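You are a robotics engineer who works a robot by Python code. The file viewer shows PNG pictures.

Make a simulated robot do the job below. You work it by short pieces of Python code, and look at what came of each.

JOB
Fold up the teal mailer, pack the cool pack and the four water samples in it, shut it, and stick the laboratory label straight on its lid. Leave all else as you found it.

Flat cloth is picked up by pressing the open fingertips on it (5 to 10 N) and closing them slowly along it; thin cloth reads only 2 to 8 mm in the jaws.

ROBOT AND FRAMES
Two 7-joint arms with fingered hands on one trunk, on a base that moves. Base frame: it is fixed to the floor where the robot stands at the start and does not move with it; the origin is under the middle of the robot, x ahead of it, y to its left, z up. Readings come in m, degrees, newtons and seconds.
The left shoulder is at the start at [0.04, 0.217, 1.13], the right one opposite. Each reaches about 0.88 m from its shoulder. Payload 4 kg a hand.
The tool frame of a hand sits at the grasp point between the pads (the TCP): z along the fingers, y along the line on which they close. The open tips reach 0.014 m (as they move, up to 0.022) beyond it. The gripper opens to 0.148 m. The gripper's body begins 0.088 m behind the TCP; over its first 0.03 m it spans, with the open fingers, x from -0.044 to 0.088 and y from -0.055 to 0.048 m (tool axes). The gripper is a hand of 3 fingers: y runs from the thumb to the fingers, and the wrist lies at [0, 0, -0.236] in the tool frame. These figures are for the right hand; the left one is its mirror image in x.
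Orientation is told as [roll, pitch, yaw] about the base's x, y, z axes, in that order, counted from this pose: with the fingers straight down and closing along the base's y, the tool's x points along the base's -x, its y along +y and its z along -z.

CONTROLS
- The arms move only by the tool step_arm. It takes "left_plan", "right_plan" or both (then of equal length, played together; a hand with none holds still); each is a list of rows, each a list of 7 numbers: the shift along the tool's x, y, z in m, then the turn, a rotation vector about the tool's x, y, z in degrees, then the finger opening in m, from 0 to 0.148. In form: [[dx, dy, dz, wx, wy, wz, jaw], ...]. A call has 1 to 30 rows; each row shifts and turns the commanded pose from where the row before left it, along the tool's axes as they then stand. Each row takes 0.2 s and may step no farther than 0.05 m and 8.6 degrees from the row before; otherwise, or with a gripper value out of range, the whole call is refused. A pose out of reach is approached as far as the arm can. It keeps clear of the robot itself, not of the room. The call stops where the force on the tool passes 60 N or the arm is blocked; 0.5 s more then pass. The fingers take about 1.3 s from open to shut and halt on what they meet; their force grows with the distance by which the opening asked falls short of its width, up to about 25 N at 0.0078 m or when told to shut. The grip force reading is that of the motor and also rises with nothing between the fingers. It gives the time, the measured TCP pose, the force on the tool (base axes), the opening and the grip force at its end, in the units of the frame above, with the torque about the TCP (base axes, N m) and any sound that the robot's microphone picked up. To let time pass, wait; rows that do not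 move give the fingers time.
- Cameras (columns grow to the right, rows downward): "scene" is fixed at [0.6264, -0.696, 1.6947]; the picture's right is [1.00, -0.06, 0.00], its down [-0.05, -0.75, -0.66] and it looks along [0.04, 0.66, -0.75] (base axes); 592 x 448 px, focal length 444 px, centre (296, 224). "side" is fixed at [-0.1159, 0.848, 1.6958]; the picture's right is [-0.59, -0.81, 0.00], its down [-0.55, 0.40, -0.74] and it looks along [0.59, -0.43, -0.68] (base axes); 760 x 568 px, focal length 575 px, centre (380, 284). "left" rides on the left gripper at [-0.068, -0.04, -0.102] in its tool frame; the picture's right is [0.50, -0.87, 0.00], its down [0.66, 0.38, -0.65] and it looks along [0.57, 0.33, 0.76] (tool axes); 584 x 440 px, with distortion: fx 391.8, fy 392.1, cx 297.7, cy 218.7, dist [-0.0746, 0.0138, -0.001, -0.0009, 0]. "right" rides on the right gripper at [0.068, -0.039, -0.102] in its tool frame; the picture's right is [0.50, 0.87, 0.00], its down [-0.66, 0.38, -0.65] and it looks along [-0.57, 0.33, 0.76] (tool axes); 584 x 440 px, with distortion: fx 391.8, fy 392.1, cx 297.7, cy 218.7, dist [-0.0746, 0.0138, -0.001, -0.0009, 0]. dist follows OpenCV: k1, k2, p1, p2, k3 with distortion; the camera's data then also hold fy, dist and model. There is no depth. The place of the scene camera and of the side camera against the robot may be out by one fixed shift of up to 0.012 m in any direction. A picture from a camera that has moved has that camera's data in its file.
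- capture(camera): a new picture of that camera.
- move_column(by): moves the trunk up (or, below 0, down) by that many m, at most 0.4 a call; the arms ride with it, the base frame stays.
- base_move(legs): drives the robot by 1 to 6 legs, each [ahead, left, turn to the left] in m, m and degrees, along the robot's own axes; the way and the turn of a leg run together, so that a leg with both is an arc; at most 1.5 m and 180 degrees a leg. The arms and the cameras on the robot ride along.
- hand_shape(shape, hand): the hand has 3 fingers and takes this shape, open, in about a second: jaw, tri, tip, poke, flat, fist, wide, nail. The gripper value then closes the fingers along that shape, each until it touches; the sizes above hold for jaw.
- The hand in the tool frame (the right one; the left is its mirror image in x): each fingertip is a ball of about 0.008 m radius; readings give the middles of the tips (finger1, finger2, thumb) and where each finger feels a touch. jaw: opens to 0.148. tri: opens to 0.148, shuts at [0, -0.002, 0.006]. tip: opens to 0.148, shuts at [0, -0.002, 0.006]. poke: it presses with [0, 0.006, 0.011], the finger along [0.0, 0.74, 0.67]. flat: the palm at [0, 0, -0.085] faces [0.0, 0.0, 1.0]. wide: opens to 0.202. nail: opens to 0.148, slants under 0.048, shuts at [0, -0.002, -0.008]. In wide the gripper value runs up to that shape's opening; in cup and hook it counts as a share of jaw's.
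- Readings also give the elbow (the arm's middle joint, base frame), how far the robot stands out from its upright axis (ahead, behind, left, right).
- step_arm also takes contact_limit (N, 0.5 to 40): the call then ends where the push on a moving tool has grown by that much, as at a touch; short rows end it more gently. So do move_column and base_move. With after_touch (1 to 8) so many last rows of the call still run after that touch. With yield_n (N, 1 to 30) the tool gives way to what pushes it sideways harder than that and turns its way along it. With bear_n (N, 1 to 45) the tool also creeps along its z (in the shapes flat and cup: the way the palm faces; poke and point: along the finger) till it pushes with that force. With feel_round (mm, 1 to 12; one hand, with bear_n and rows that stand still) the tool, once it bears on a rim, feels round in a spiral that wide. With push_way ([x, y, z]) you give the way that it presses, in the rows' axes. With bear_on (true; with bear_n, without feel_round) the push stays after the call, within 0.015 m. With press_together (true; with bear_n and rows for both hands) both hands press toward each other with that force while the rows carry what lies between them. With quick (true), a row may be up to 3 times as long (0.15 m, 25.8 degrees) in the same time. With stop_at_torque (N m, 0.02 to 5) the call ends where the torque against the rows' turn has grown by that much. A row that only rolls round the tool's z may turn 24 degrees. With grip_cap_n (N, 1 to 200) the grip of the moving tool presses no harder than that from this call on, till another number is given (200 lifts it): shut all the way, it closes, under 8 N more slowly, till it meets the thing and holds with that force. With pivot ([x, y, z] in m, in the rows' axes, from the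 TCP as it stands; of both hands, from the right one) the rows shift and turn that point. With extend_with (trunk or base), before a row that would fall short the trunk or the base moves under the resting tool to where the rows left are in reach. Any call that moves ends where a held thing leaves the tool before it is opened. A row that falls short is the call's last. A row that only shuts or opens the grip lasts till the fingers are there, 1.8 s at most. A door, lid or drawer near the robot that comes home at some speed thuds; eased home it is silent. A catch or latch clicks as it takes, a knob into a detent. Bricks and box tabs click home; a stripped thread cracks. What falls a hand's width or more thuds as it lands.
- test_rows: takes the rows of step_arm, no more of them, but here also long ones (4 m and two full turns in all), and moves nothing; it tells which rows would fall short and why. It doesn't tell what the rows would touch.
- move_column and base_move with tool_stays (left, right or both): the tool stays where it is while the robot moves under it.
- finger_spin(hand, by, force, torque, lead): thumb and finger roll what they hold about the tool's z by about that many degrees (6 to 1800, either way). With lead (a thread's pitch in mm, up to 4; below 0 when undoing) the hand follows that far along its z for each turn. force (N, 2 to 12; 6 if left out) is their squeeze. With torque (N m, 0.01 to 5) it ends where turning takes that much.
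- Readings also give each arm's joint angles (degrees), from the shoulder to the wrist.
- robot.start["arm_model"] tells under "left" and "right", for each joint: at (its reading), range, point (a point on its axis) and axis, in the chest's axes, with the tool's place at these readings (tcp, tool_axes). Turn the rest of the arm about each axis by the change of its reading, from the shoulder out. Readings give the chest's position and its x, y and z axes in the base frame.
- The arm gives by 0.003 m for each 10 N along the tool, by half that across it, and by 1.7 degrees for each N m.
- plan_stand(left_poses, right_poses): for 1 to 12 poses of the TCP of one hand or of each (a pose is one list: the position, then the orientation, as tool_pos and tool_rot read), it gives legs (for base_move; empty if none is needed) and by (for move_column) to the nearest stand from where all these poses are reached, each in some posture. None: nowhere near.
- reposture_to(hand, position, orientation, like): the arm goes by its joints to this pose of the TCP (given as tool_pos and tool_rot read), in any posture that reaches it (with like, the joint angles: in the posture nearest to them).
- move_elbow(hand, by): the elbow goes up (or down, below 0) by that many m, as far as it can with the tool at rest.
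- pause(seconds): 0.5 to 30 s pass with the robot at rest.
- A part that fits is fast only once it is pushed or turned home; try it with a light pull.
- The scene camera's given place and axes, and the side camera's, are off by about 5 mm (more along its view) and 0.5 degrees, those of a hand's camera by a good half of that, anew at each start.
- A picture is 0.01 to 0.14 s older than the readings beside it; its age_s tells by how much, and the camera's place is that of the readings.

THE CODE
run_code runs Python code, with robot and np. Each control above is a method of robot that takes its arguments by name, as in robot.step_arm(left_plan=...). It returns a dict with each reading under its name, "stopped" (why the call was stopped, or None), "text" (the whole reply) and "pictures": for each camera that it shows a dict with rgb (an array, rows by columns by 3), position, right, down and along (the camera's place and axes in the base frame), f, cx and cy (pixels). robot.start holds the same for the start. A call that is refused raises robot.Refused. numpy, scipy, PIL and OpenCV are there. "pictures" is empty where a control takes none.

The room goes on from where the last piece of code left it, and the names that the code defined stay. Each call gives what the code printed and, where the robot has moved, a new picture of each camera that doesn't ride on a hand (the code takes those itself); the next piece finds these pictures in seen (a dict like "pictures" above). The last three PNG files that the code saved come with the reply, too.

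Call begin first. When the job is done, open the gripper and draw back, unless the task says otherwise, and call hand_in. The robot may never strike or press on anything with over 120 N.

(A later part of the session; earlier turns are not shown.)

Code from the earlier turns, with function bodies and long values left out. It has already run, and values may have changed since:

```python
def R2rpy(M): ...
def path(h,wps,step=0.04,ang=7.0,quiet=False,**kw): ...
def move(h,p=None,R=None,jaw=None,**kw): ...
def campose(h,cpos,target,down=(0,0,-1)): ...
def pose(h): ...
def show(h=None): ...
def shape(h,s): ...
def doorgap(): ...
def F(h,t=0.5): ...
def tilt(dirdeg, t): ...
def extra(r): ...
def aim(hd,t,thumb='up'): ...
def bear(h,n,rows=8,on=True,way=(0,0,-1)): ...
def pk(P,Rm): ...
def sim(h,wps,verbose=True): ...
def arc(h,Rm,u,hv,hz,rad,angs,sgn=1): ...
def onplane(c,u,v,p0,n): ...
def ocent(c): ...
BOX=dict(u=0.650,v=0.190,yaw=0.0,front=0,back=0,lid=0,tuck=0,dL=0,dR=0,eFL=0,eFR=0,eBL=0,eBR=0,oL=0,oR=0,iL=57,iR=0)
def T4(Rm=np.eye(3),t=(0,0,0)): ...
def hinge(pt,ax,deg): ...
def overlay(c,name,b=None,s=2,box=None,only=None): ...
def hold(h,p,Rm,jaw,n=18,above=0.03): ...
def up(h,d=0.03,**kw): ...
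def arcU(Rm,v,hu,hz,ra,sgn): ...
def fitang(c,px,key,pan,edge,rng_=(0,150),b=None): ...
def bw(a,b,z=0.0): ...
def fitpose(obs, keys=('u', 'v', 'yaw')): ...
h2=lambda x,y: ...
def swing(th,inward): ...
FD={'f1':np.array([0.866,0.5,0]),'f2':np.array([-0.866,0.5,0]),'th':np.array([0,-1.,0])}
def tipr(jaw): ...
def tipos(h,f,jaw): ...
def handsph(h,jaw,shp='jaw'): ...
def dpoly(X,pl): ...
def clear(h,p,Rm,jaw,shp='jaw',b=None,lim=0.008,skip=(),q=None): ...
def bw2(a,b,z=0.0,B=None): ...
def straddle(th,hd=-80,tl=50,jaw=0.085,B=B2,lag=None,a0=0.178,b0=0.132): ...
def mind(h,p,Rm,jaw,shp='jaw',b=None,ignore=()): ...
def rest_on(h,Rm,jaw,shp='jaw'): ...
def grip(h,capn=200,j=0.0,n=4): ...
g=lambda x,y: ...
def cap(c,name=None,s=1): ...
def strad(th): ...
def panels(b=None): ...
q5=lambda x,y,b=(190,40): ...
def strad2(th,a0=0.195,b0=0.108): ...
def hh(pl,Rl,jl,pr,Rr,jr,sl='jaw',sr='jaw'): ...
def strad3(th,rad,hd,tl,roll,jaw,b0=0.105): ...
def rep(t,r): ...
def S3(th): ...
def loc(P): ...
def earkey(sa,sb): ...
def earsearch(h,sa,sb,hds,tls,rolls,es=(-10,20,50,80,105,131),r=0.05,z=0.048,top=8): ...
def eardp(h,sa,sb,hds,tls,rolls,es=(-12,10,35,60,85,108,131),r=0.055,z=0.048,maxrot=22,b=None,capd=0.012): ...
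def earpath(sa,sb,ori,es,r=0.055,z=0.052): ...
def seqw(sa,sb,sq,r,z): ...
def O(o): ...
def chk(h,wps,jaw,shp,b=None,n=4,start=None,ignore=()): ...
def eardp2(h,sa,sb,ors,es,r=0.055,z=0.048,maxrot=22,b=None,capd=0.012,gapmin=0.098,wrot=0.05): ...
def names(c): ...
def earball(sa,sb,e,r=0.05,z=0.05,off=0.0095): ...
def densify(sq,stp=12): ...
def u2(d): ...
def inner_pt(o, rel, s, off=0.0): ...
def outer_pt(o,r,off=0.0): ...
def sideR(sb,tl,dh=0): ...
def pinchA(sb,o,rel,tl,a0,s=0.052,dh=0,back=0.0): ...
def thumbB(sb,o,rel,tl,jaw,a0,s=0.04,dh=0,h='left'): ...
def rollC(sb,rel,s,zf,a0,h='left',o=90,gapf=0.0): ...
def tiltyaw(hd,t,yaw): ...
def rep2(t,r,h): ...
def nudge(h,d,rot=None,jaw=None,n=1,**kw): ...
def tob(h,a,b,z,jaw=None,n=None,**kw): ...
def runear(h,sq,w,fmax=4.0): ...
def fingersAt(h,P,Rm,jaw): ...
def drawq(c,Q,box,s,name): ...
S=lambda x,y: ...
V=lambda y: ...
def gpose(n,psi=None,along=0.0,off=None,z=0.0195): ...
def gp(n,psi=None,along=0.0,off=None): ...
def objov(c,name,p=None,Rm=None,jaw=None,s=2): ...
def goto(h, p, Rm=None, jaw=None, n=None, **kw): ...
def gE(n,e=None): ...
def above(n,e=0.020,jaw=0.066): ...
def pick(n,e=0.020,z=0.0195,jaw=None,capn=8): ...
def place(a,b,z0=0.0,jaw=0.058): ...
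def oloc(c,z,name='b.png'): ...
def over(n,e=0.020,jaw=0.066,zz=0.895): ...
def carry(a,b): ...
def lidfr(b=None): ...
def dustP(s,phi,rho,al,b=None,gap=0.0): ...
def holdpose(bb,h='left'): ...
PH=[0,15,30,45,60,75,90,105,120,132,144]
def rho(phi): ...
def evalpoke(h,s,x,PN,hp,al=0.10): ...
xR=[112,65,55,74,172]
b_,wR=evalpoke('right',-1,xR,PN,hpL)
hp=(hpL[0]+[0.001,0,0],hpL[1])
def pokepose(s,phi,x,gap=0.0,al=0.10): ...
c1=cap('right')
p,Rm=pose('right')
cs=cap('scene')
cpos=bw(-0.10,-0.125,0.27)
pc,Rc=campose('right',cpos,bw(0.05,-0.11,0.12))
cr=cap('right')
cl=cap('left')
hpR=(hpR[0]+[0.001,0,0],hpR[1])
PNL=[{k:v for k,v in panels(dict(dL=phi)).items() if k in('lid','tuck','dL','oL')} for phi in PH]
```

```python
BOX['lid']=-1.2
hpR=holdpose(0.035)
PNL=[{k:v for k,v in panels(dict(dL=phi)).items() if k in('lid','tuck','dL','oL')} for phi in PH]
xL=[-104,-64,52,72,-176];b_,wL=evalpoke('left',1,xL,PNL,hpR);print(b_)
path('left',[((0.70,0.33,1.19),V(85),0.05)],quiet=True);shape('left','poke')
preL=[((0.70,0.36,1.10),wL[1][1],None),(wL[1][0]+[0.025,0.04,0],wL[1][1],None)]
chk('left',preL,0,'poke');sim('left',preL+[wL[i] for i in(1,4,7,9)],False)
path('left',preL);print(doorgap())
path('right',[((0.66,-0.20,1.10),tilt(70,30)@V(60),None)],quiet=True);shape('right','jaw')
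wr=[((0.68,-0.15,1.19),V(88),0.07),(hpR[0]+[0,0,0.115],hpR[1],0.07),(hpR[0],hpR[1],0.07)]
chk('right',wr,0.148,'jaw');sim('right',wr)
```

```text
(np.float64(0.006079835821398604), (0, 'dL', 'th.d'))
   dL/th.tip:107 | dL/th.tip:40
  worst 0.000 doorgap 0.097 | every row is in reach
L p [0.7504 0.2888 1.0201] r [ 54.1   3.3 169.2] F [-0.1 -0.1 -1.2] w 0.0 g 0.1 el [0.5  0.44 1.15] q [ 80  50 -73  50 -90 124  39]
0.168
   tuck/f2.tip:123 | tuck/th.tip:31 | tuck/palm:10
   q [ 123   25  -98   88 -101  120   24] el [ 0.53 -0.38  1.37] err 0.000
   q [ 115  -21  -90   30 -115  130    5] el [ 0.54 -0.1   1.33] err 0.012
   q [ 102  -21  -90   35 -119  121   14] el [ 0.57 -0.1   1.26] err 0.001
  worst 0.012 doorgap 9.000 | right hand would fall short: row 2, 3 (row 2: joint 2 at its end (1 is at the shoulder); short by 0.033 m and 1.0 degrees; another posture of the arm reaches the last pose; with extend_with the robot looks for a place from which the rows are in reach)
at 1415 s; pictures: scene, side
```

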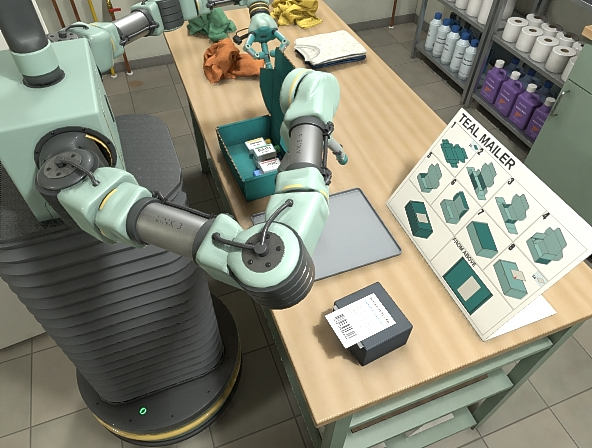

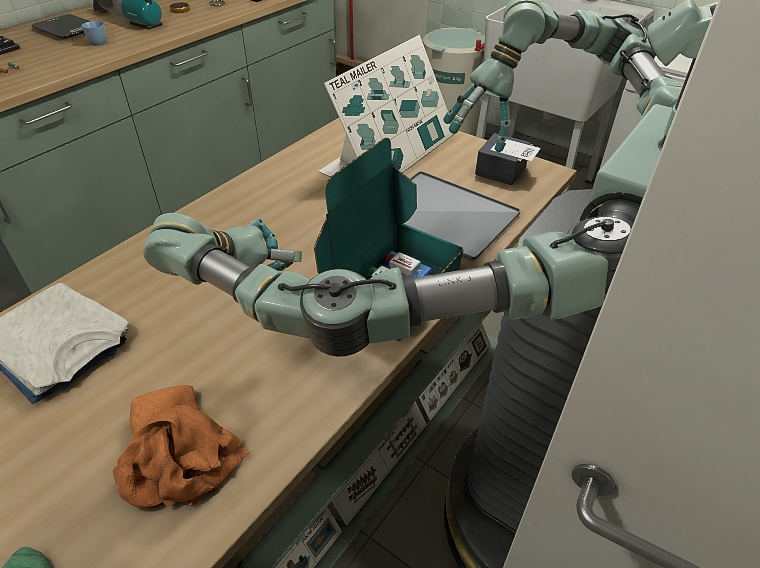

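```python
o,el,e2,ni=lidfr()
hpR=(o+el*0.144+e2*0.0+ni*0.003,tilt(90,6)@tilt(180+BOX['yaw'],4)@V(90+BOX['yaw']))
wr=[((0.68,-0.15,1.19),V(88),0.07),(hpR[0]+[0.003,-0.03,0.11],hpR[1],0.07),(hpR[0],hpR[1],0.07)]
chk('right',wr,0.148,'jaw');sim('right',wr)
path('right',wr[:2])
cr=cap('right');overlay(cr,'a.png');cl=cap('left');overlay(cl,'b.png')
```

```text
tuck/f2.tip:123 | tuck/th.tip:27 | tuck/palm:6
   q [ 123   25  -98   88 -101  120   24] el [ 0.53 -0.38  1.37] err 0.000
   q [116  -9 -98  43 -99 122  10] el [ 0.57 -0.17  1.34] err 0.000
   q [ 104   -9  -96   52 -102  108   25] el [ 0.59 -0.17  1.27] err 0.000
  worst 0.000 doorgap 9.000 | every row is in reach
R p [0.7367 0.0559 1.1691] r [ 3.7 -6.1 91.9] F [-0.5 -0.   0.3] w 0.0694 g 0.0 el [ 0.56 -0.18  1.34] q [116  -8 -98  45 -98 121  12]
at 1419 s; pictures: scene, side, a.png, b.png
```

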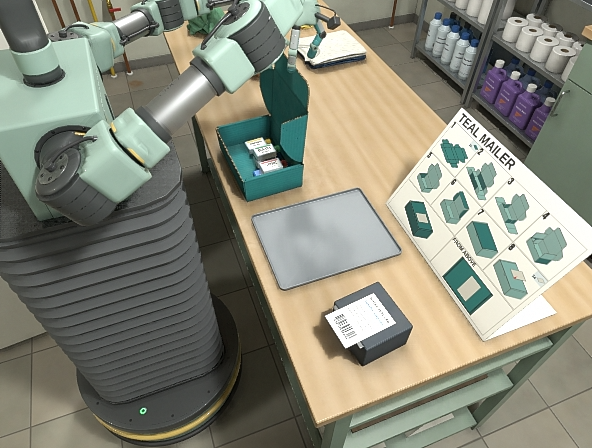

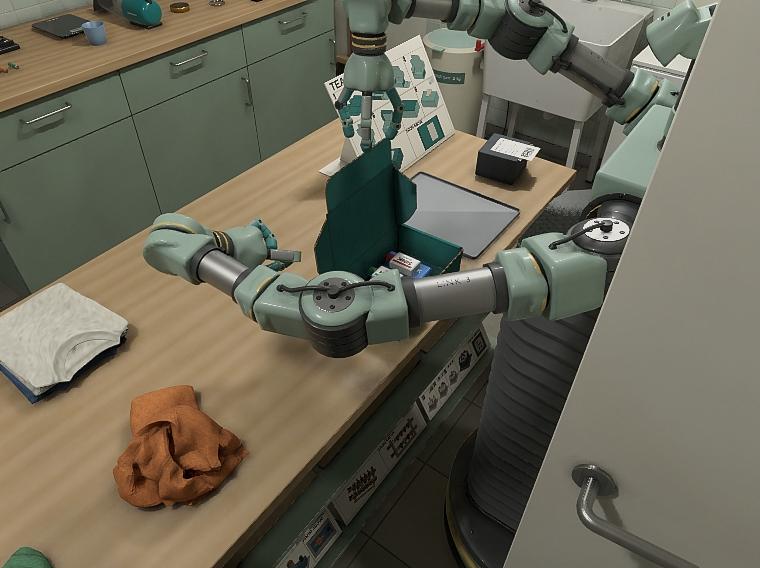

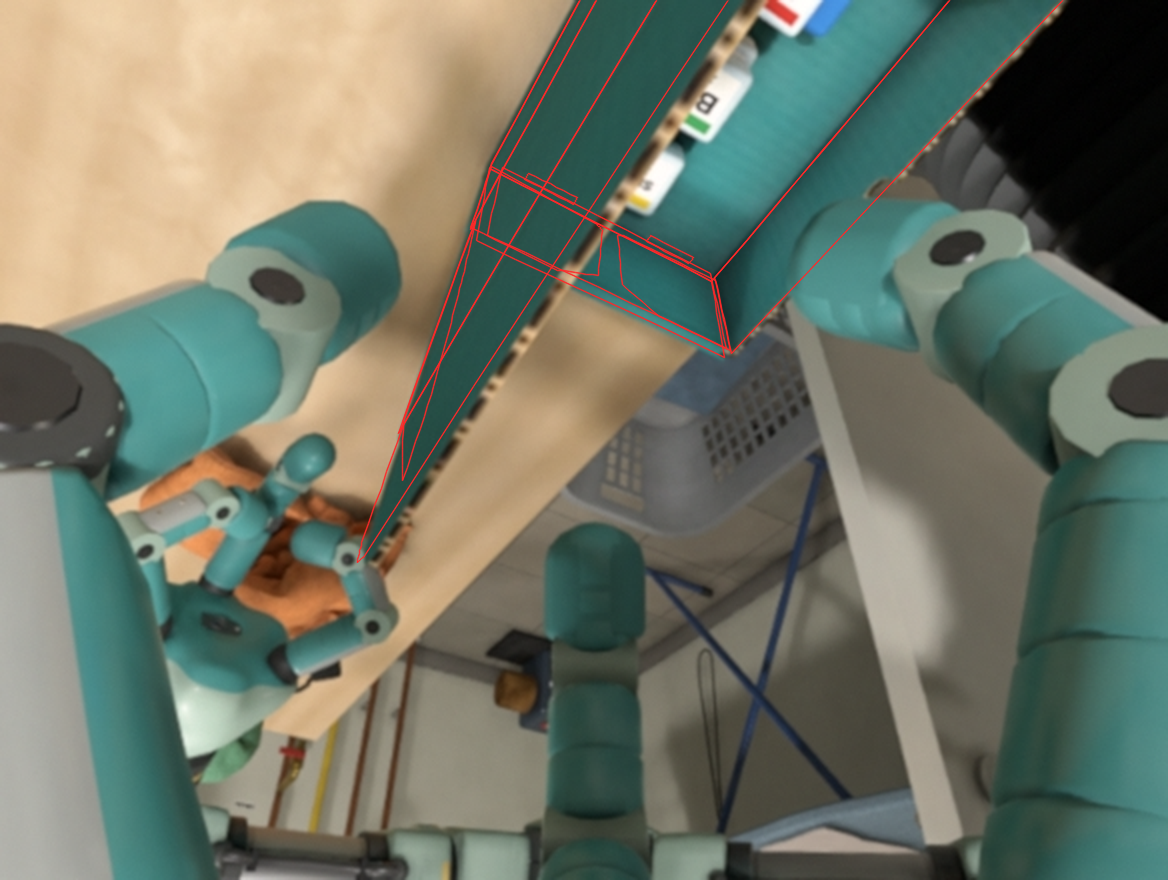

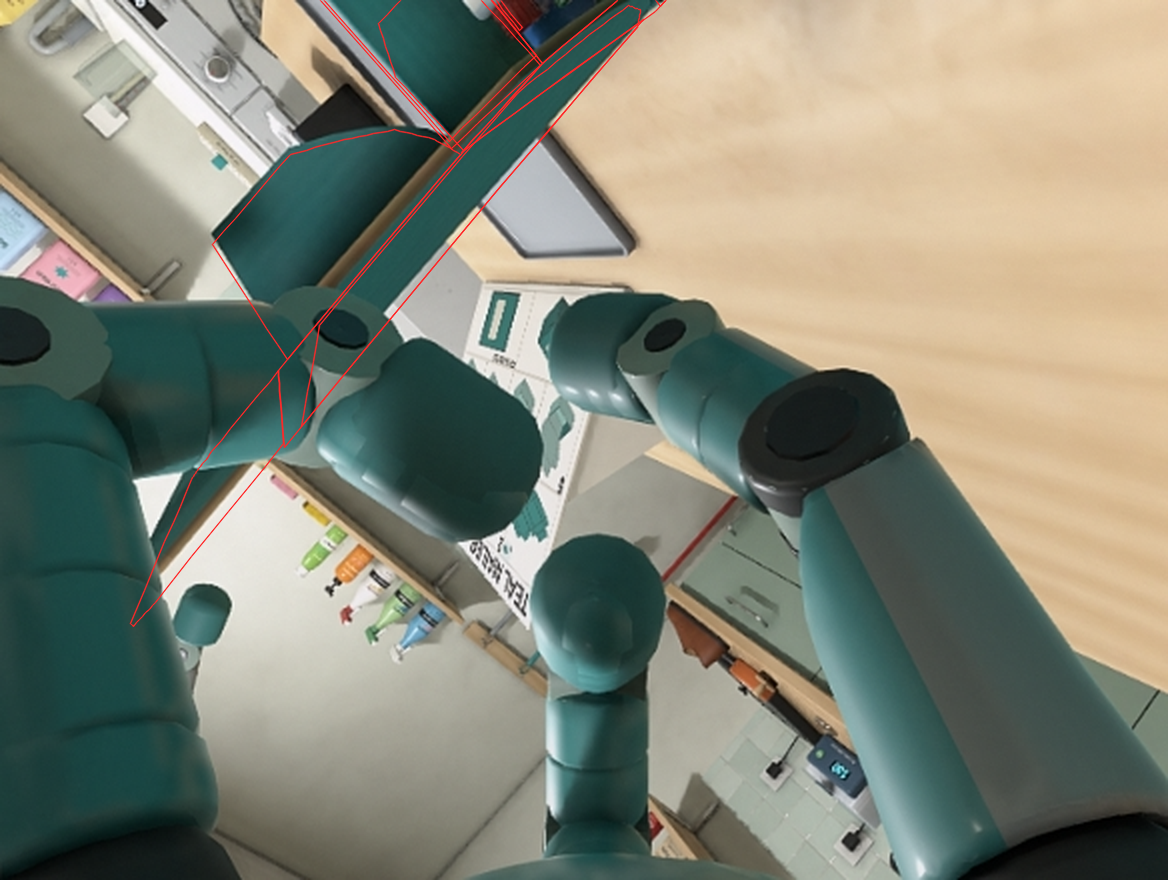

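```python
BOX['lid']=-0.3
o,el,e2,ni=lidfr()
hpR=(o+el*0.144+e2*0.0+ni*0.003,hpR[1])
goto('right',hpR[0]+[0.002,-0.004,0.045],hpR[1],contact_limit=4)
goto('right',hpR[0],hpR[1],contact_limit=4);show('right')
r=grip('right',25,0.0,n=10);print(r['right_fingertips'])
r=bear('right',10,rows=6);show('right');print(r.get('right_touch'),loc(pose('right')[0]))
goto('left',*pokepose(1,8,xL,gap=0.010));show('left')
for ph in(20,32,45,60,75):
    r=goto('left',*pokepose(1,ph,xL),n=4);print(ph,'L',F('left').round(1),'R',F('right').round(1),r.get('left_touch'),doorgap())
    if np.linalg.norm(F('left'))>12: break
cl=cap('left');overlay(cl,'a.png',b=dict(dL=75))
```

```text
R p [0.73   0.0827 1.0598] r [ 3.8 -5.9 91.9] F [ 0.3 -0.2 -0.9] w 0.0694 g 0.1 el [ 0.59 -0.18  1.28] q [ 105   -8  -96   55 -101  107   27]
  grip right 0.0146 24.9 [None, None, [-0.0006, -0.0046, 0.0029]] 
[[0.0051, 0.0043, 0.0019], [-0.0051, 0.0038, 0.002], [-0.0006, -0.0108, 0.0027]]
R p [0.7309 0.0829 1.0585] r [ 3.6 -6.1 91.7] F [ 0.3  1.7 10. ] w 0.0148 g 24.9 el [ 0.59 -0.18  1.28] q [ 105   -8  -96   56 -101  107   27]
[None, None, [0.0005, -0.0054, 0.0031]] [0.092  0.0013 0.215 ]
L p [0.7397 0.2565 1.0174] r [ 53.2   3.4 167.6] F [ 1.  -0.7  0.4] w 0.0 g 0.1 el [0.48 0.44 1.14] q [ 77  52 -69  61 -88 117  49]
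20 L [ 0.9 -0.3  0.3] R [0.3 0.6 9.9] [None, None, [-0.005, 0.0015, 0.0142]] 0.149
32 L [1.4 1.5 0. ] R [-1.1 -0.4  9.8] [None, None, [-0.0054, 0.0005, 0.0153]] 0.14
45 L [ 1.7  1.9 -1.1] R [-1.3  0.5 10. ] [None, None, [-0.0053, -0.0004, 0.0161]] 0.131
60 L [0.8 1.8 0.6] R [-0.5 -0.3 10.5] [None, None, [-0.0048, 0.0022, 0.0147]] 0.118
75 L [ 0.4  2.  -1.5] R [-0.3  0.4  9.4] [None, None, [-0.0054, 0.0005, 0.0147]] 0.11
at 1447 s; pictures: scene, side, a.png
```

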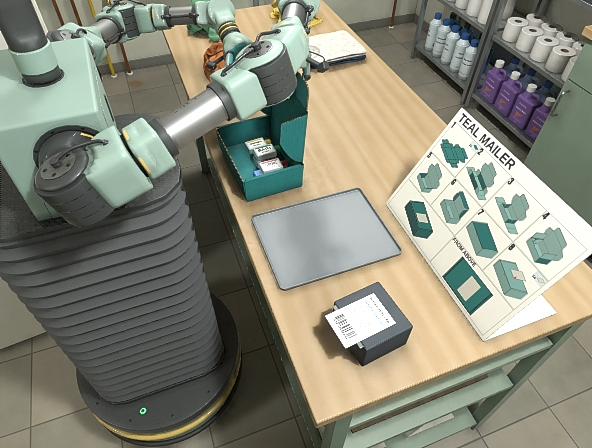

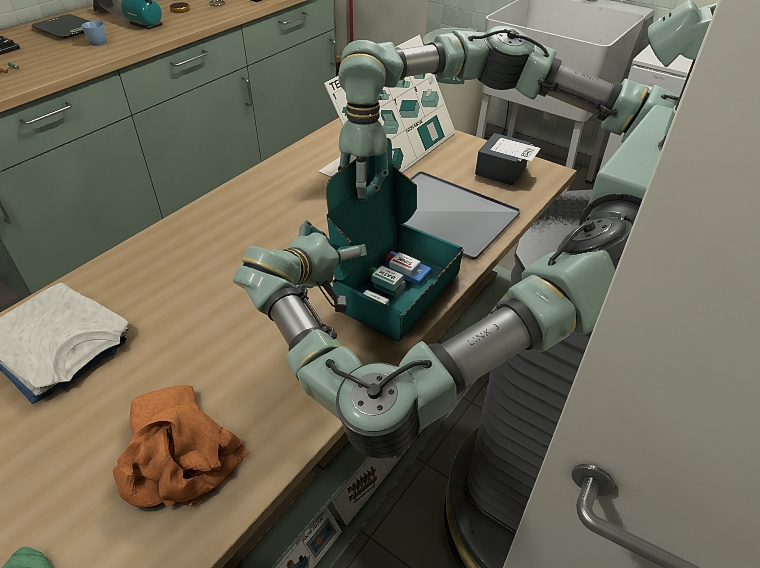

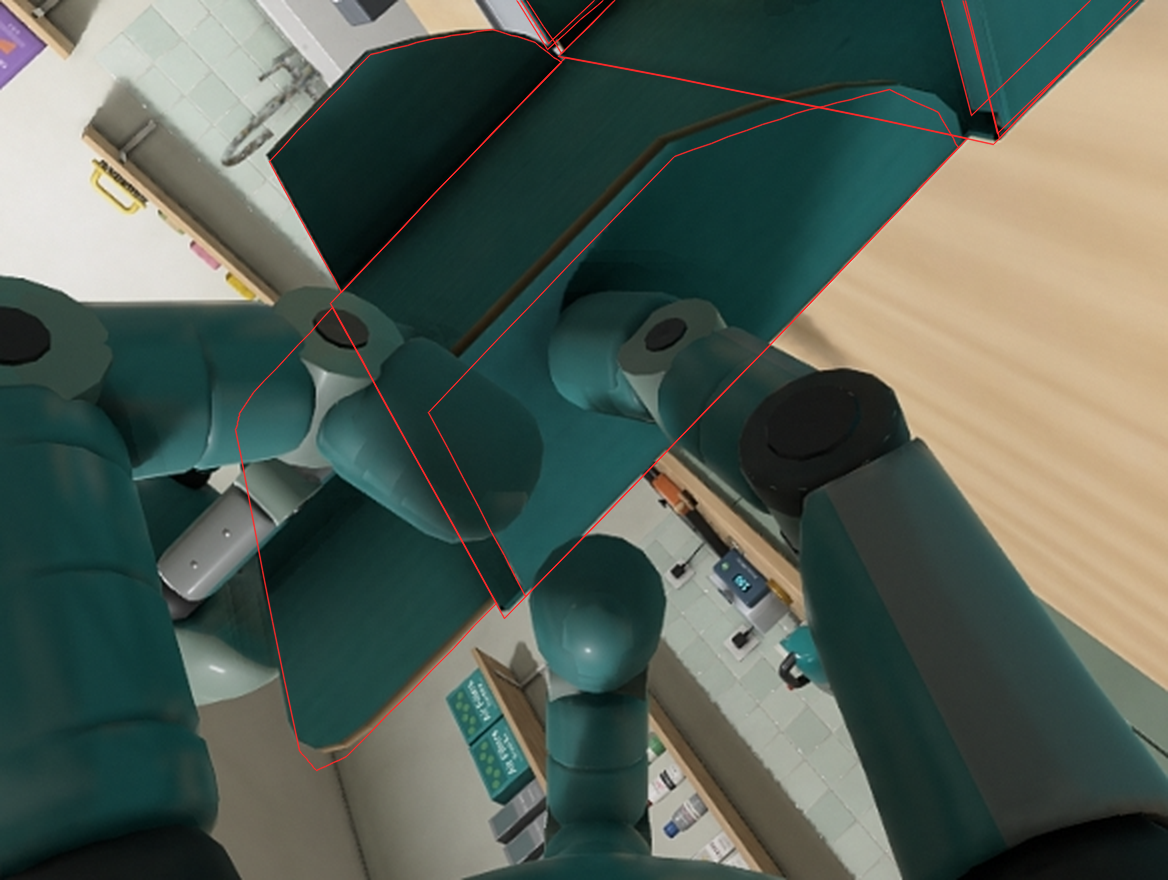

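```python
for ph in(90,105,115,122):
    r=goto('left',*pokepose(1,ph,xL),n=4);print(ph,'L',F('left').round(1),'R',F('right').round(1),r.get('left_touch'),doorgap())
    if np.linalg.norm(F('left'))>12 or doorgap()<0.085: break
for ph in(110,103,97,91,85,70):
    r=goto('left',*pokepose(1,ph,xL),n=2);print(ph,F('left').round(1),r.get('left_touch'))
p,Rm=pose('left');move('left',p+[0.01,0.06,0.0],None)
cl=cap('left');overlay(cl,'a.png',b=dict(dL=92));cd=cap('side');overlay(cd,'b.png',b=dict(dL=92),s=6,box=(290,130,470,340))
```

```text
90 L [1.4 1.6 1.5] R [-0.8  0.5  9.6] [None, None, [-0.0046, 0.002, 0.015]] 0.104
105 L [-0.4  0.5 -1. ] R [1.8 0.5 9. ] [None, None, [0.0043, -0.0007, 0.0163]] 0.099
115 L [-0.8  1.5  0.6] R [1.3 0.3 9.7] [None, None, [0.0046, 0.0014, 0.0152]] 0.097
122 L [-0.3  2.5  0.6] R [1.  0.3 9.3] [None, None, [0.0044, 0.0, 0.0151]] 0.096
110 [-0.6  1.4  0. ] [None, None, [0.004, 0.0031, 0.0157]]
103 [ 0.3 -0.8  0.8] [None, None, [-0.0044, 0.0018, 0.0146]]
97 [-1.1  0.2 -0.2] None
91 [0.4 0.1 0.5] None
85 [-0.6 -0.1  0.2] None
70 [-0.3 -0.7 -0.6] None
L p [0.6937 0.2827 1.0183] r [  61.9    3.7 -174.9] F [-0.6  1.9  0.3] w 0.0 g 0.1 el [0.38 0.5  1.12] q [ 58  68 -54  82 -69  92  70]
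at 1469 s; pictures: scene, side, a.png, b.png
```

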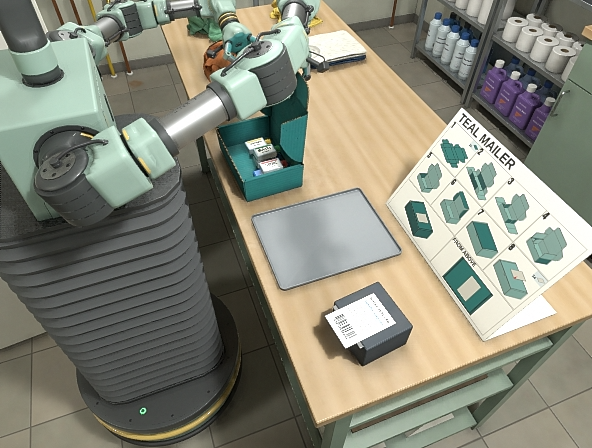

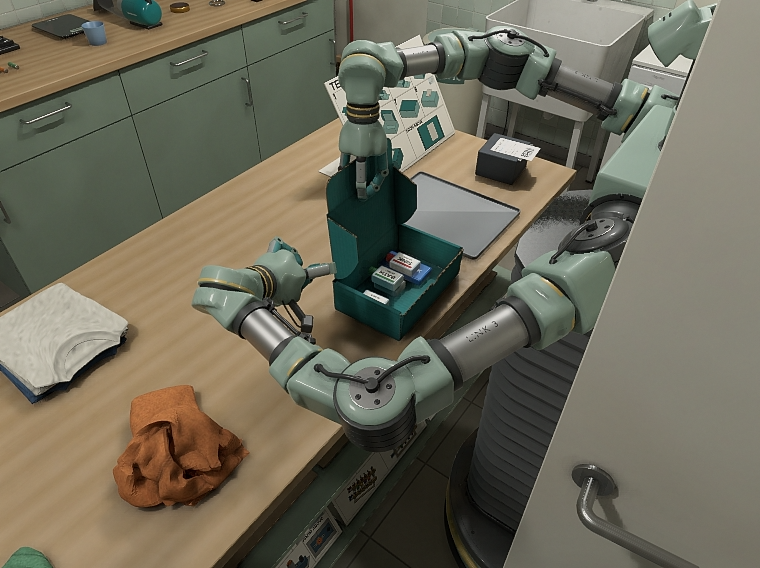

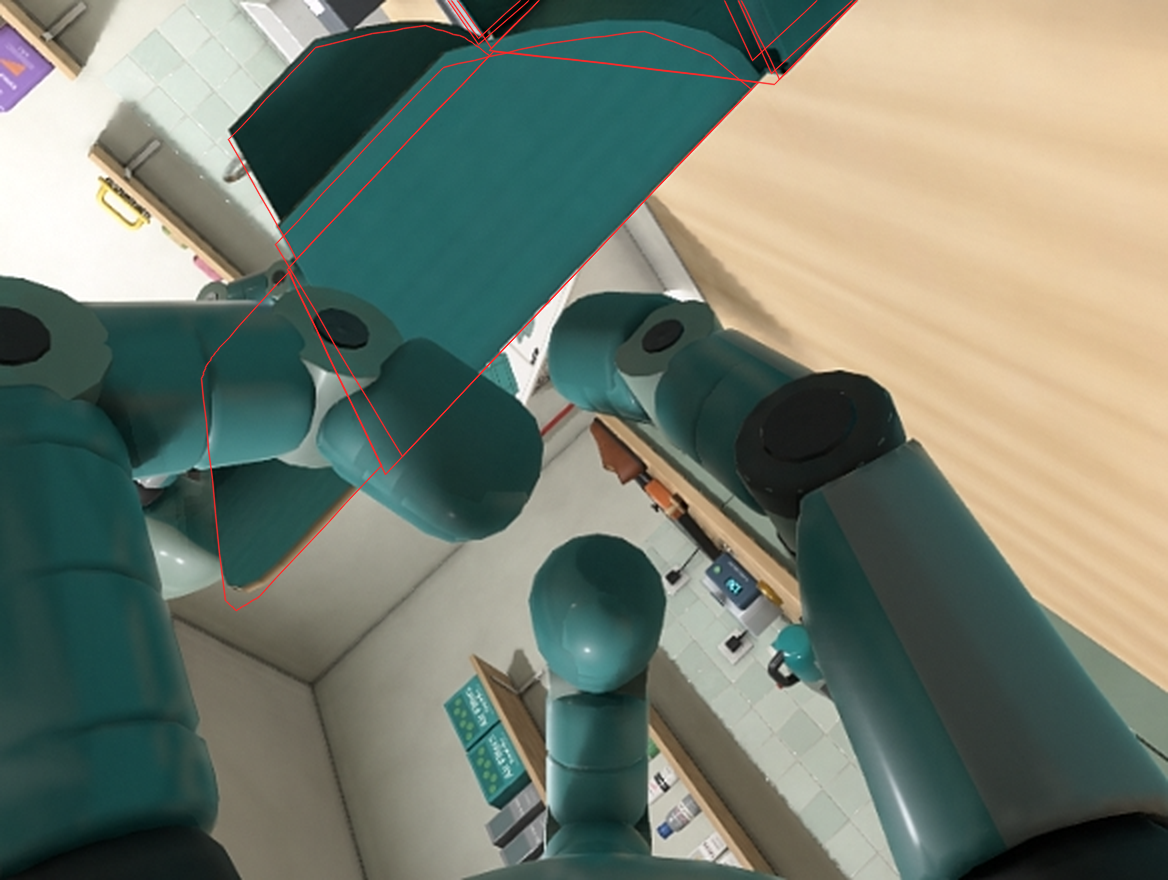

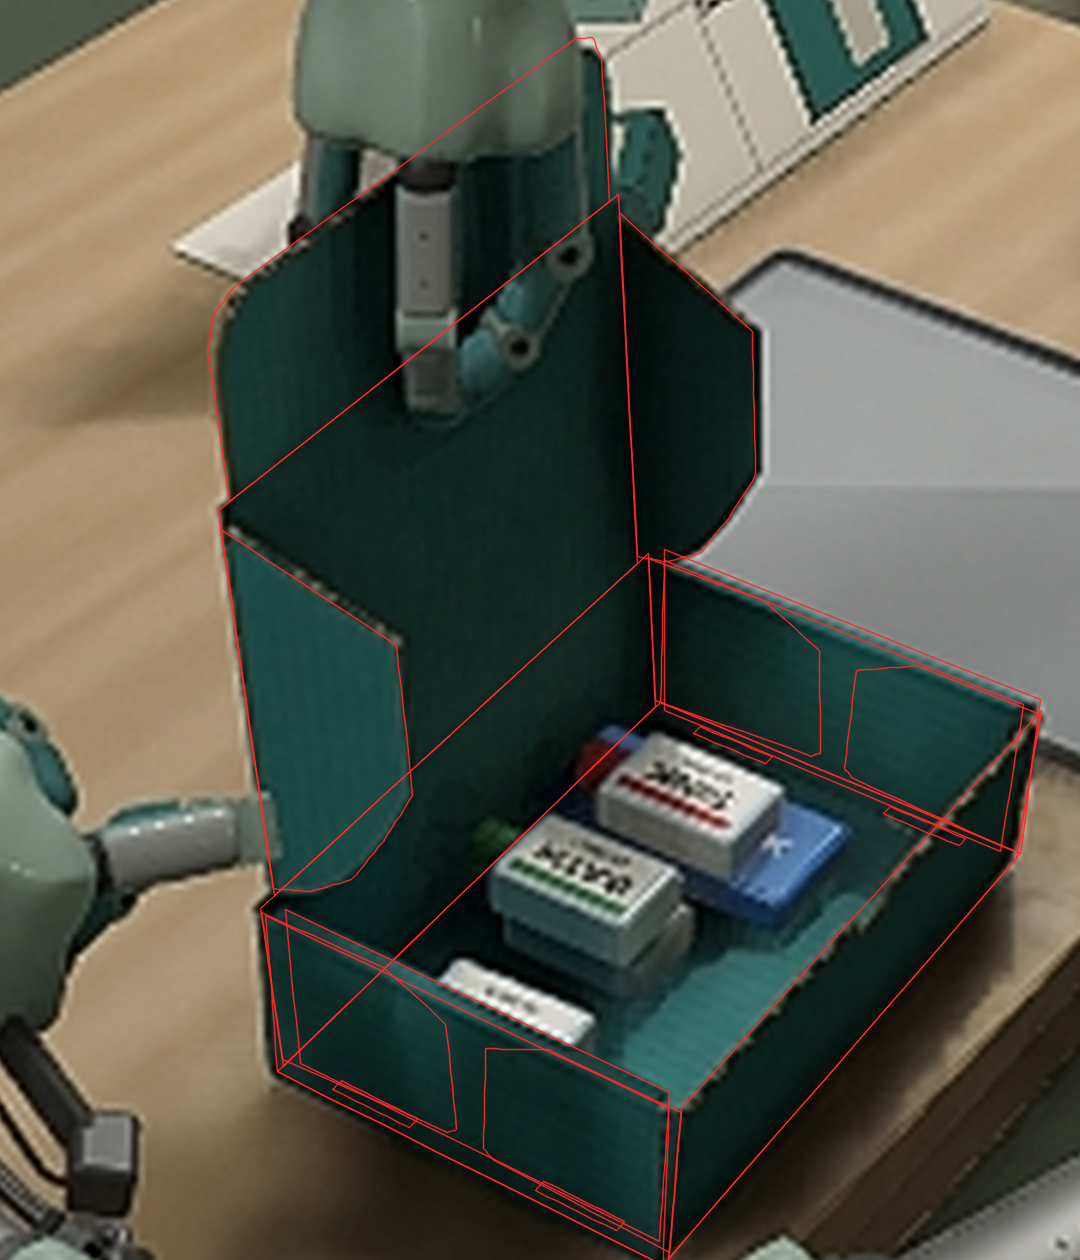

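```python
BOX['dL']=95
r=nudge('right',(0,0,0.002),jaw=0.06,n=4);show('right')
goto('right',hpR[0]+[0.004,-0.008,0.095],hpR[1],n=8)
def tuckP(phi,rho_,bb,b=None,off=0.0):
    o,el,e2,ni=lidfr(b);t=np.radians(phi);d=el*np.cos(t)+ni*np.sin(t);no=el*np.sin(t)-ni*np.cos(t)
    return o+el*0.153+e2*bb+d*rho_+no*off,no
PIN=np.array([0,-0.002,0.003])
def tpose(phi,psi,lam,bb=-0.02,rho_=0.051):
    Rm=tilt(BOX['yaw'],psi-4)@tilt(90+BOX['yaw'],lam)@V(90+BOX['yaw']);return tuckP(phi,rho_,bb)[0]-Rm@PIN,Rm
TS=[(0,0),(10,15),(20,27),(35,38),(50,48),(65,56),(80,63),(95,70)]
for lam in(25,40):
    W=[tpose(a,b,lam) for a,b in TS]
    print(lam,[('%s:%.0f'%(m[1],m[0]*1000)) for m in [mind('right',w[0],w[1],0.008,'jaw',dict(tuck=t[0]),ignore=(('tuck','tip'),('tuck','.d'))) for w,t in zip(W,TS)]])
    sim('right',[(W[0][0]+[0,-0.02,0.03],W[0][1])]+[W[i] for i in(0,3,5,7)])
```

```text
R p [0.7298 0.082  1.0551] r [ 3.8 -5.9 91.8] F [ 0.3 -0.6  0.4] w 0.0594 g 0.0 el [ 0.59 -0.18  1.28] q [ 105   -8  -96   56 -101  107   27]
25 ['lid/f1.tip:34', 'lid/f1.tip:33', 'lid/f1.tip:33', 'lid/f1.tip:34', 'lid/f1.tip:35', 'lid/f1.tip:36', 'dR/f1.m:29', 'dR/f1.m:21']
   q [106   8 -84  65 -94 102  29] el [ 0.59 -0.28  1.29] err 0.000
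   q [103   6 -84  66 -96  98  31] el [ 0.6  -0.26  1.27] err 0.000
   q [ 101   15  -84  111 -136   85   68] el [ 0.6  -0.32  1.26] err 0.000
   q [ 112   12 -105  127 -162   82   96] el [ 0.58 -0.3   1.32] err 0.000
   q [ 139  -14 -132  127 -162   69  139] el [ 0.49 -0.14  1.44] err 0.014
  worst 0.014 doorgap 9.000 | right hand would fall short: row 5 (row 5: joint 5 at its end (1 is at the shoulder); short by 0.023 m and 12.0 degrees; another posture of the arm reaches the last pose; with extend_with the robot looks for a place from which the rows are in reach)
40 ['lid/f1.tip:32', 'lid/f1.tip:31', 'lid/f1.tip:31', 'lid/f1.tip:32', 'lid/f1.tip:33', 'dR/f1.m:29', 'dR/f1.m:18', 'dR/f1.p:9']
   q [ 97  16 -74  75 -91  90  35] el [ 0.6  -0.33  1.24] err 0.000
   q [ 94  14 -75  75 -93  87  37] el [ 0.6  -0.31  1.22] err 0.000
   q [  90   22  -76  114 -134   72   63] el [ 0.59 -0.37  1.2 ] err 0.000
   q [  93   24  -90  127 -162   69   79] el [ 0.59 -0.37  1.21] err 0.001
   q [  70   26  -70  127 -162   69   48] el [ 0.57 -0.39  1.08] err 0.015
  worst 0.015 doorgap 9.000 | every row is in reach
at 1474 s; pictures: scene, side
```

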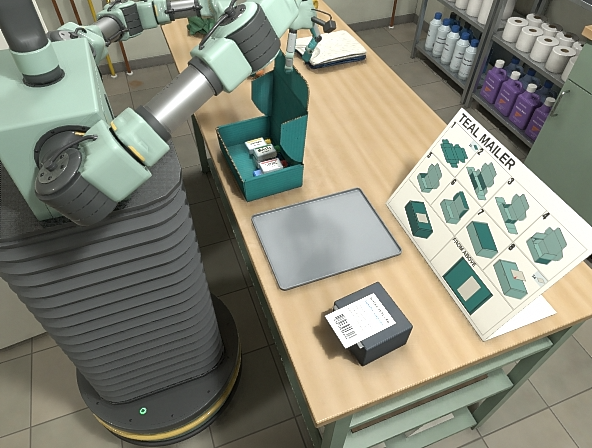

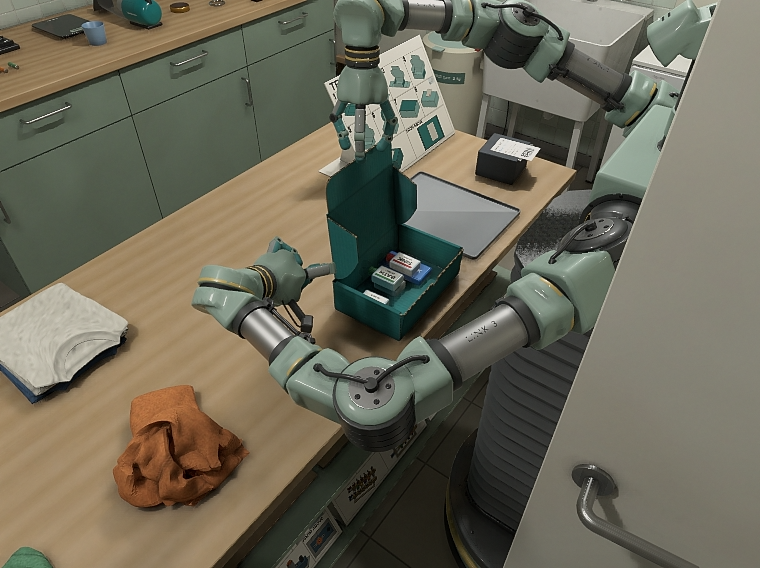

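```python
def pinchR(hd,tl,n_in,f='f1',h='right'):
    # hand axis (hd,tl); finger f lies on the side n_in of the card
    z=tilt(hd+BOX['yaw'],tl)@np.array([0,0,-1.]);w=n_in-z*(n_in@z);w/=np.linalg.norm(w)
    d=FD[f]*np.array([1 if h=='right' else -1,1,1]);T_=np.stack([d,np.cross([0,0,1.],d),[0,0,1.]],1);Wd=np.stack([w,np.cross(z,w),z],1)
    return Wd@T_.T,np.degrees(np.arcsin(n_in@z))
def tpose2(phi,hd,tl,bb,rho_=0.051,f='f1'):
    P,no=tuckP(phi,rho_,bb);Rm,mis=pinchR(hd,tl,-no,f);return P-Rm@(FD[f]*0.002+[0,0,0.003]),Rm,mis
TT=[(0,85,40),(10,75,42),(20,68,44),(35,62,48),(50,60,53),(65,60,58),(80,60,64),(92,60,70)]
for bb in(-0.02,0.01):
    W=[tpose2(*t,bb) for t in TT];print('mis',[round(w[2]) for w in W])
    print([('%s:%.0f'%(m[1],m[0]*1000)) for m in [mind('right',w[0],w[1],0.008,'jaw',dict(tuck=t[0]),ignore=(('tuck','tip'),('tuck','.d'),('lid','tip'))) for w,t in zip(W,TT)]])
    sim('right',[(W[0][0]+[0,-0.02,0.03],W[0][1])]+[W[i][:2] for i in(0,3,5,7)])
```

```text
mis [-7, -6, -3, 2, 9, 15, 18, 19]
['tuck/th.m:4', 'tuck/th.m:4', 'tuck/th.m:5', 'lid/th.d:32', 'lid/th.d:31', 'lid/th.d:30', 'lid/th.d:29', 'dR/f1.p:21']
   q [ 96  17 -72  82 -98  86 103] el [ 0.6  -0.34  1.23] err 0.000
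   q [  93   15  -73   82 -100   83  105] el [ 0.6  -0.32  1.22] err 0.000
   q [  90   22  -73  109 -125   73  116] el [ 0.59 -0.36  1.2 ] err 0.000
   q [  85   26  -77  120 -140   62  109] el [ 0.58 -0.39  1.16] err 0.000
   q [  76   30  -80  125 -159   50  100] el [ 0.57 -0.41  1.12] err 0.000
  worst 0.000 doorgap 9.000 | every row is in reach
mis [-7, -6, -3, 2, 9, 15, 18, 19]
['tuck/th.m:4', 'tuck/th.m:4', 'tuck/th.m:5', 'lid/th.d:32', 'lid/th.d:31', 'lid/th.d:30', 'dR/cam:24', 'dR/cam:14']
   q [ 96  13 -72  79 -99  85 105] el [ 0.6  -0.31  1.24] err 0.000
   q [  93   11  -73   79 -101   82  107] el [ 0.61 -0.3   1.22] err 0.000
   q [  90   17  -75  106 -127   73  118] el [ 0.6  -0.34  1.2 ] err 0.000
   q [  86   21  -78  118 -142   63  112] el [ 0.59 -0.36  1.17] err 0.000
   q [  77   25  -82  123 -162   52  102] el [ 0.58 -0.38  1.12] err 0.000
  worst 0.000 doorgap 9.000 | every row is in reach
at 1474 s; pictures: scene, side
```

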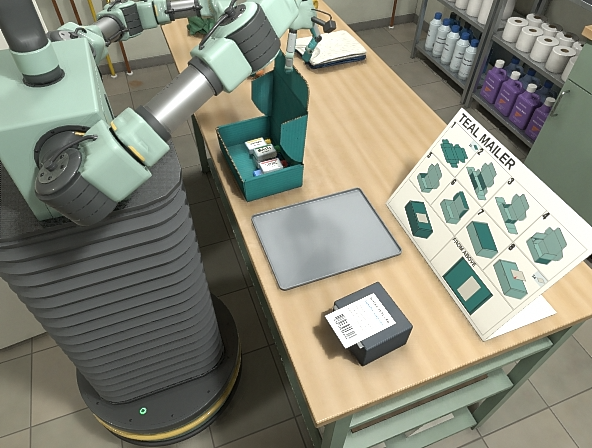

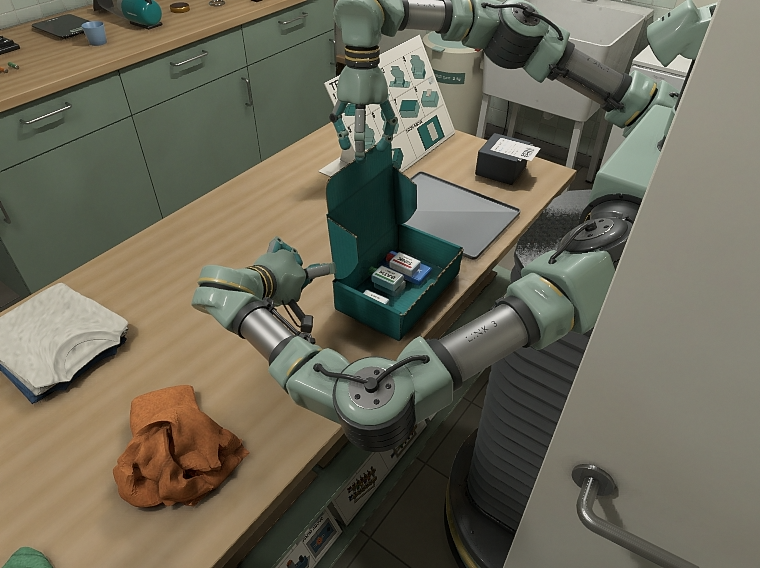

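```python
TT=[(0,92,40),(8,78,42),(16,70,44),(25,65,46),(35,62,48),(50,60,53),(65,60,58),(80,60,64),(92,60,70)]
bbT=-0.02;W=[tpose2(*t,bbT) for t in TT]
p=pose('right')[0];o,el,e2,ni=lidfr()
st=W[0][0]-ni*0.004
wps=[(p+[0,-0.01,0.025],None,0.06),(st+[0.003,-0.02,0.06],W[0][1],0.06),(st,W[0][1],0.06)]
wps[0]=(wps[0][0],pose('right')[1],0.06)
chk('right',wps,0.06,'jaw');sim('right',wps,False)
path('right',wps[:2]);goto('right',st,W[0][1],contact_limit=3);show('right')
cr=cap('right');overlay(cr,'a.png');cd=cap('side');overlay(cd,'b.png',s=6,box=(290,90,470,300))
```

```text
tuck/f1.tip:17 | tuck/th.tip:21 | tuck/th.d:14
  worst 0.000 doorgap 9.000 | every row is in reach
R p [0.7466 0.0397 1.182 ] r [ 37.3 -16.1  23.5] F [ 0.6  1.3 -0.5] w 0.0594 g 0.0 el [ 0.6  -0.32  1.27] q [102  15 -75  73 -90  90  96]
R p [0.747  0.0613 1.1199] r [ 37.1 -16.   23.5] F [ 0.6  1.  -0.3] w 0.0594 g 0.0 el [ 0.6  -0.32  1.23] q [ 94  14 -75  76 -94  85  99]
at 1480 s; pictures: scene, side, a.png, b.png
```

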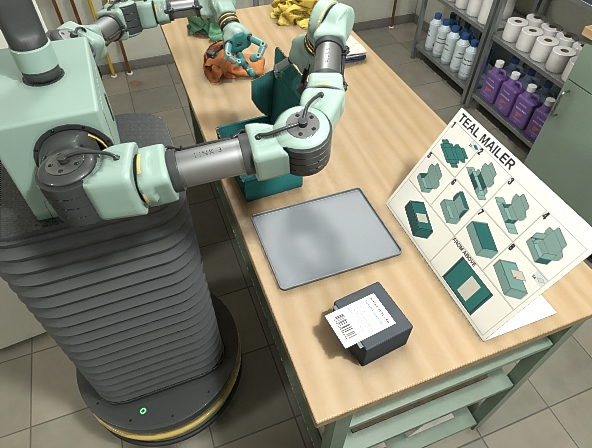

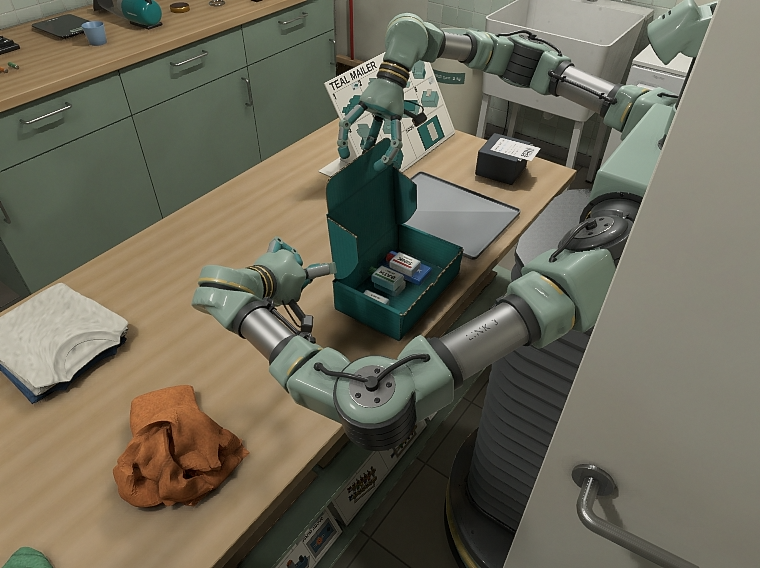

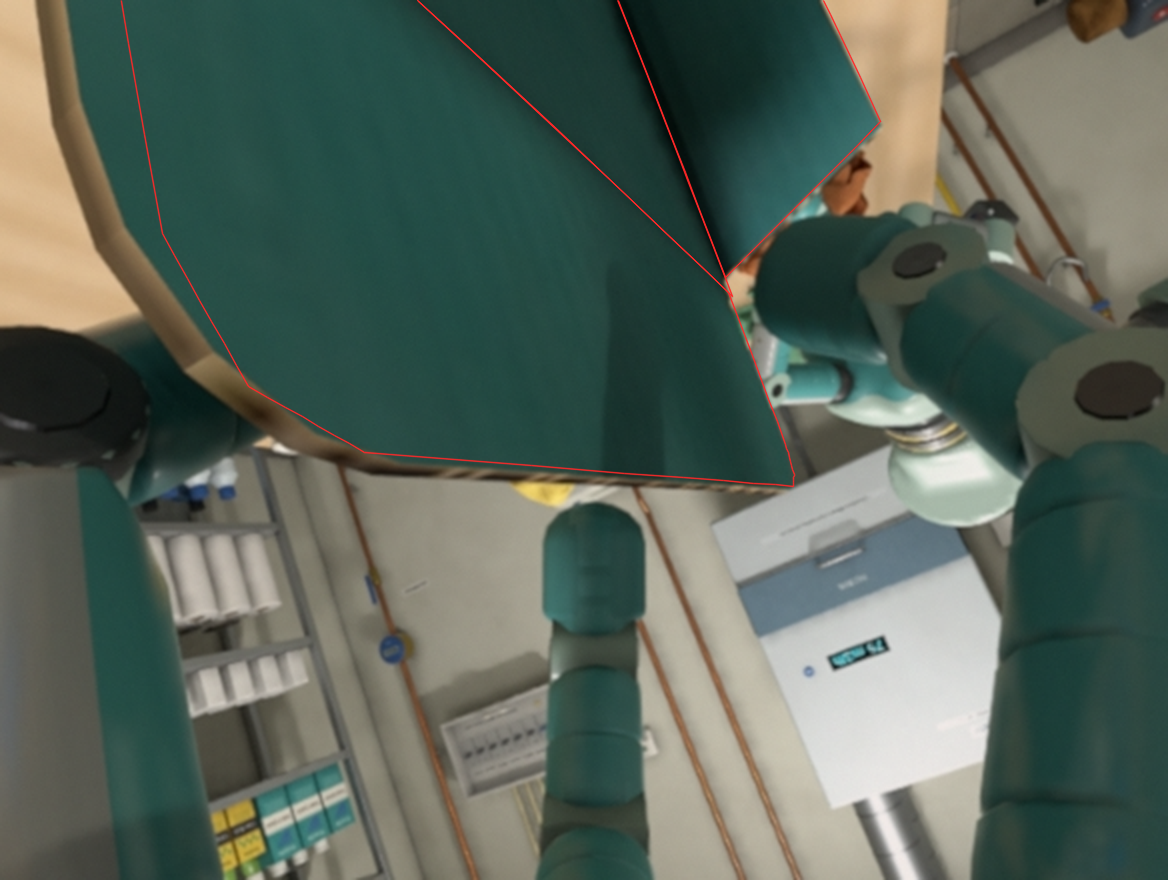

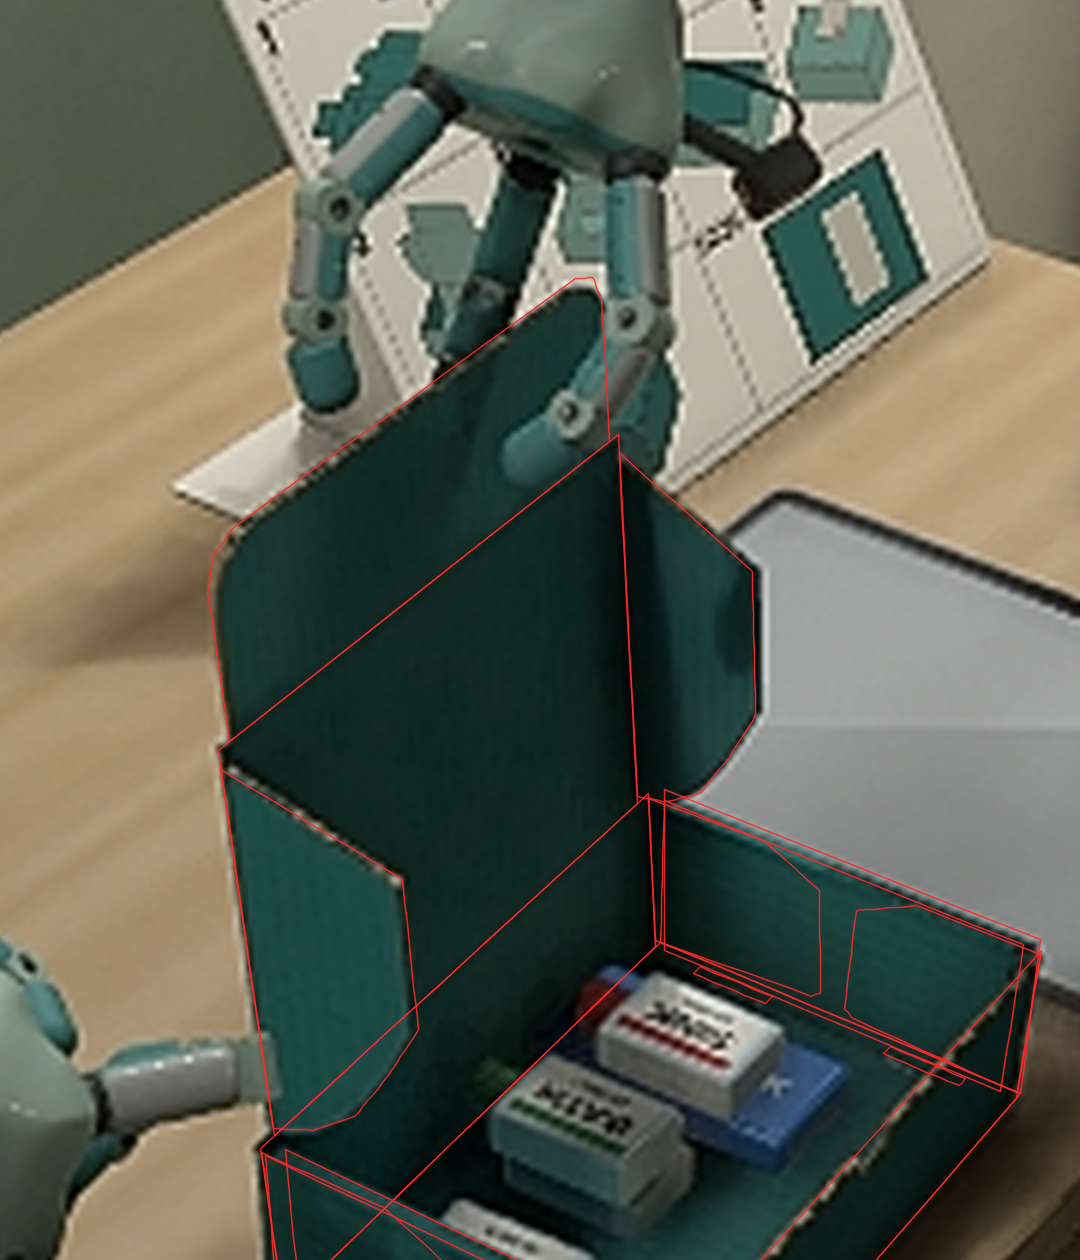

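```python
goto('right',W[0][0],W[0][1],0.03)
r=grip('right',20,0.0,n=6);print(r['right_fingertips']);show('right')
for i in range(1,5):
    r=goto('right',W[i][0],W[i][1],n=4);print(TT[i],F('right').round(1),r.get('right_touch'),r['right_gripper_width'])
    if np.linalg.norm(F('right'))>14 or r['stopped']: break
cd=cap('side');overlay(cd,'b.png',b=dict(tuck=TT[i][0]),s=6,box=(290,90,490,340));cl=cap('left');overlay(cl,'a.png',b=dict(tuck=TT[i][0]))
```

```text
grip right 0.0153 20.0 [[0.0043, 0.0014, 0.0028], [-0.0027, 0.0008, 0.0009], [0.0021, -0.0046, 0.0031]] 
[[0.0088, 0.0037, 0.0018], [-0.0061, 0.0011, 0.0008], [-0.0001, -0.0093, 0.0017]]
R p [0.7405 0.0597 1.1208] r [ 36.8 -16.3  24.2] F [ 0.1  0.7 -0.5] w 0.0153 g 20.0 el [ 0.6  -0.32  1.23] q [ 94  14 -75  78 -94  85 100]
(8, 78, 42) [ 0.4 -2.6  1.1] [[0.0034, 0.0023, 0.0028], [-0.0017, 0.0015, 0.0017], [0.0007, -0.0054, 0.0022]] 0.0151
(16, 70, 44) [-0.2 -1.1  3.9] [[0.0035, 0.0019, 0.0038], [-0.0027, 0.0011, 0.001], [0.0007, -0.0046, 0.0009]] 0.0156
(25, 65, 46) [-0.4 -1.8  9.4] [[0.0033, -0.0002, 0.0054], [-0.0031, 0.0007, 0.0013], [0.0012, -0.0054, 0.0005]] 0.0156
(35, 62, 48) [-0.9 -2.1 14.5] [[0.0041, 0.0024, 0.0041], [-0.0031, 0.0018, 0.0004], [0.0003, -0.004, 0.001]] 0.0157
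at 1492 s; pictures: scene, side, b.png, a.png
```

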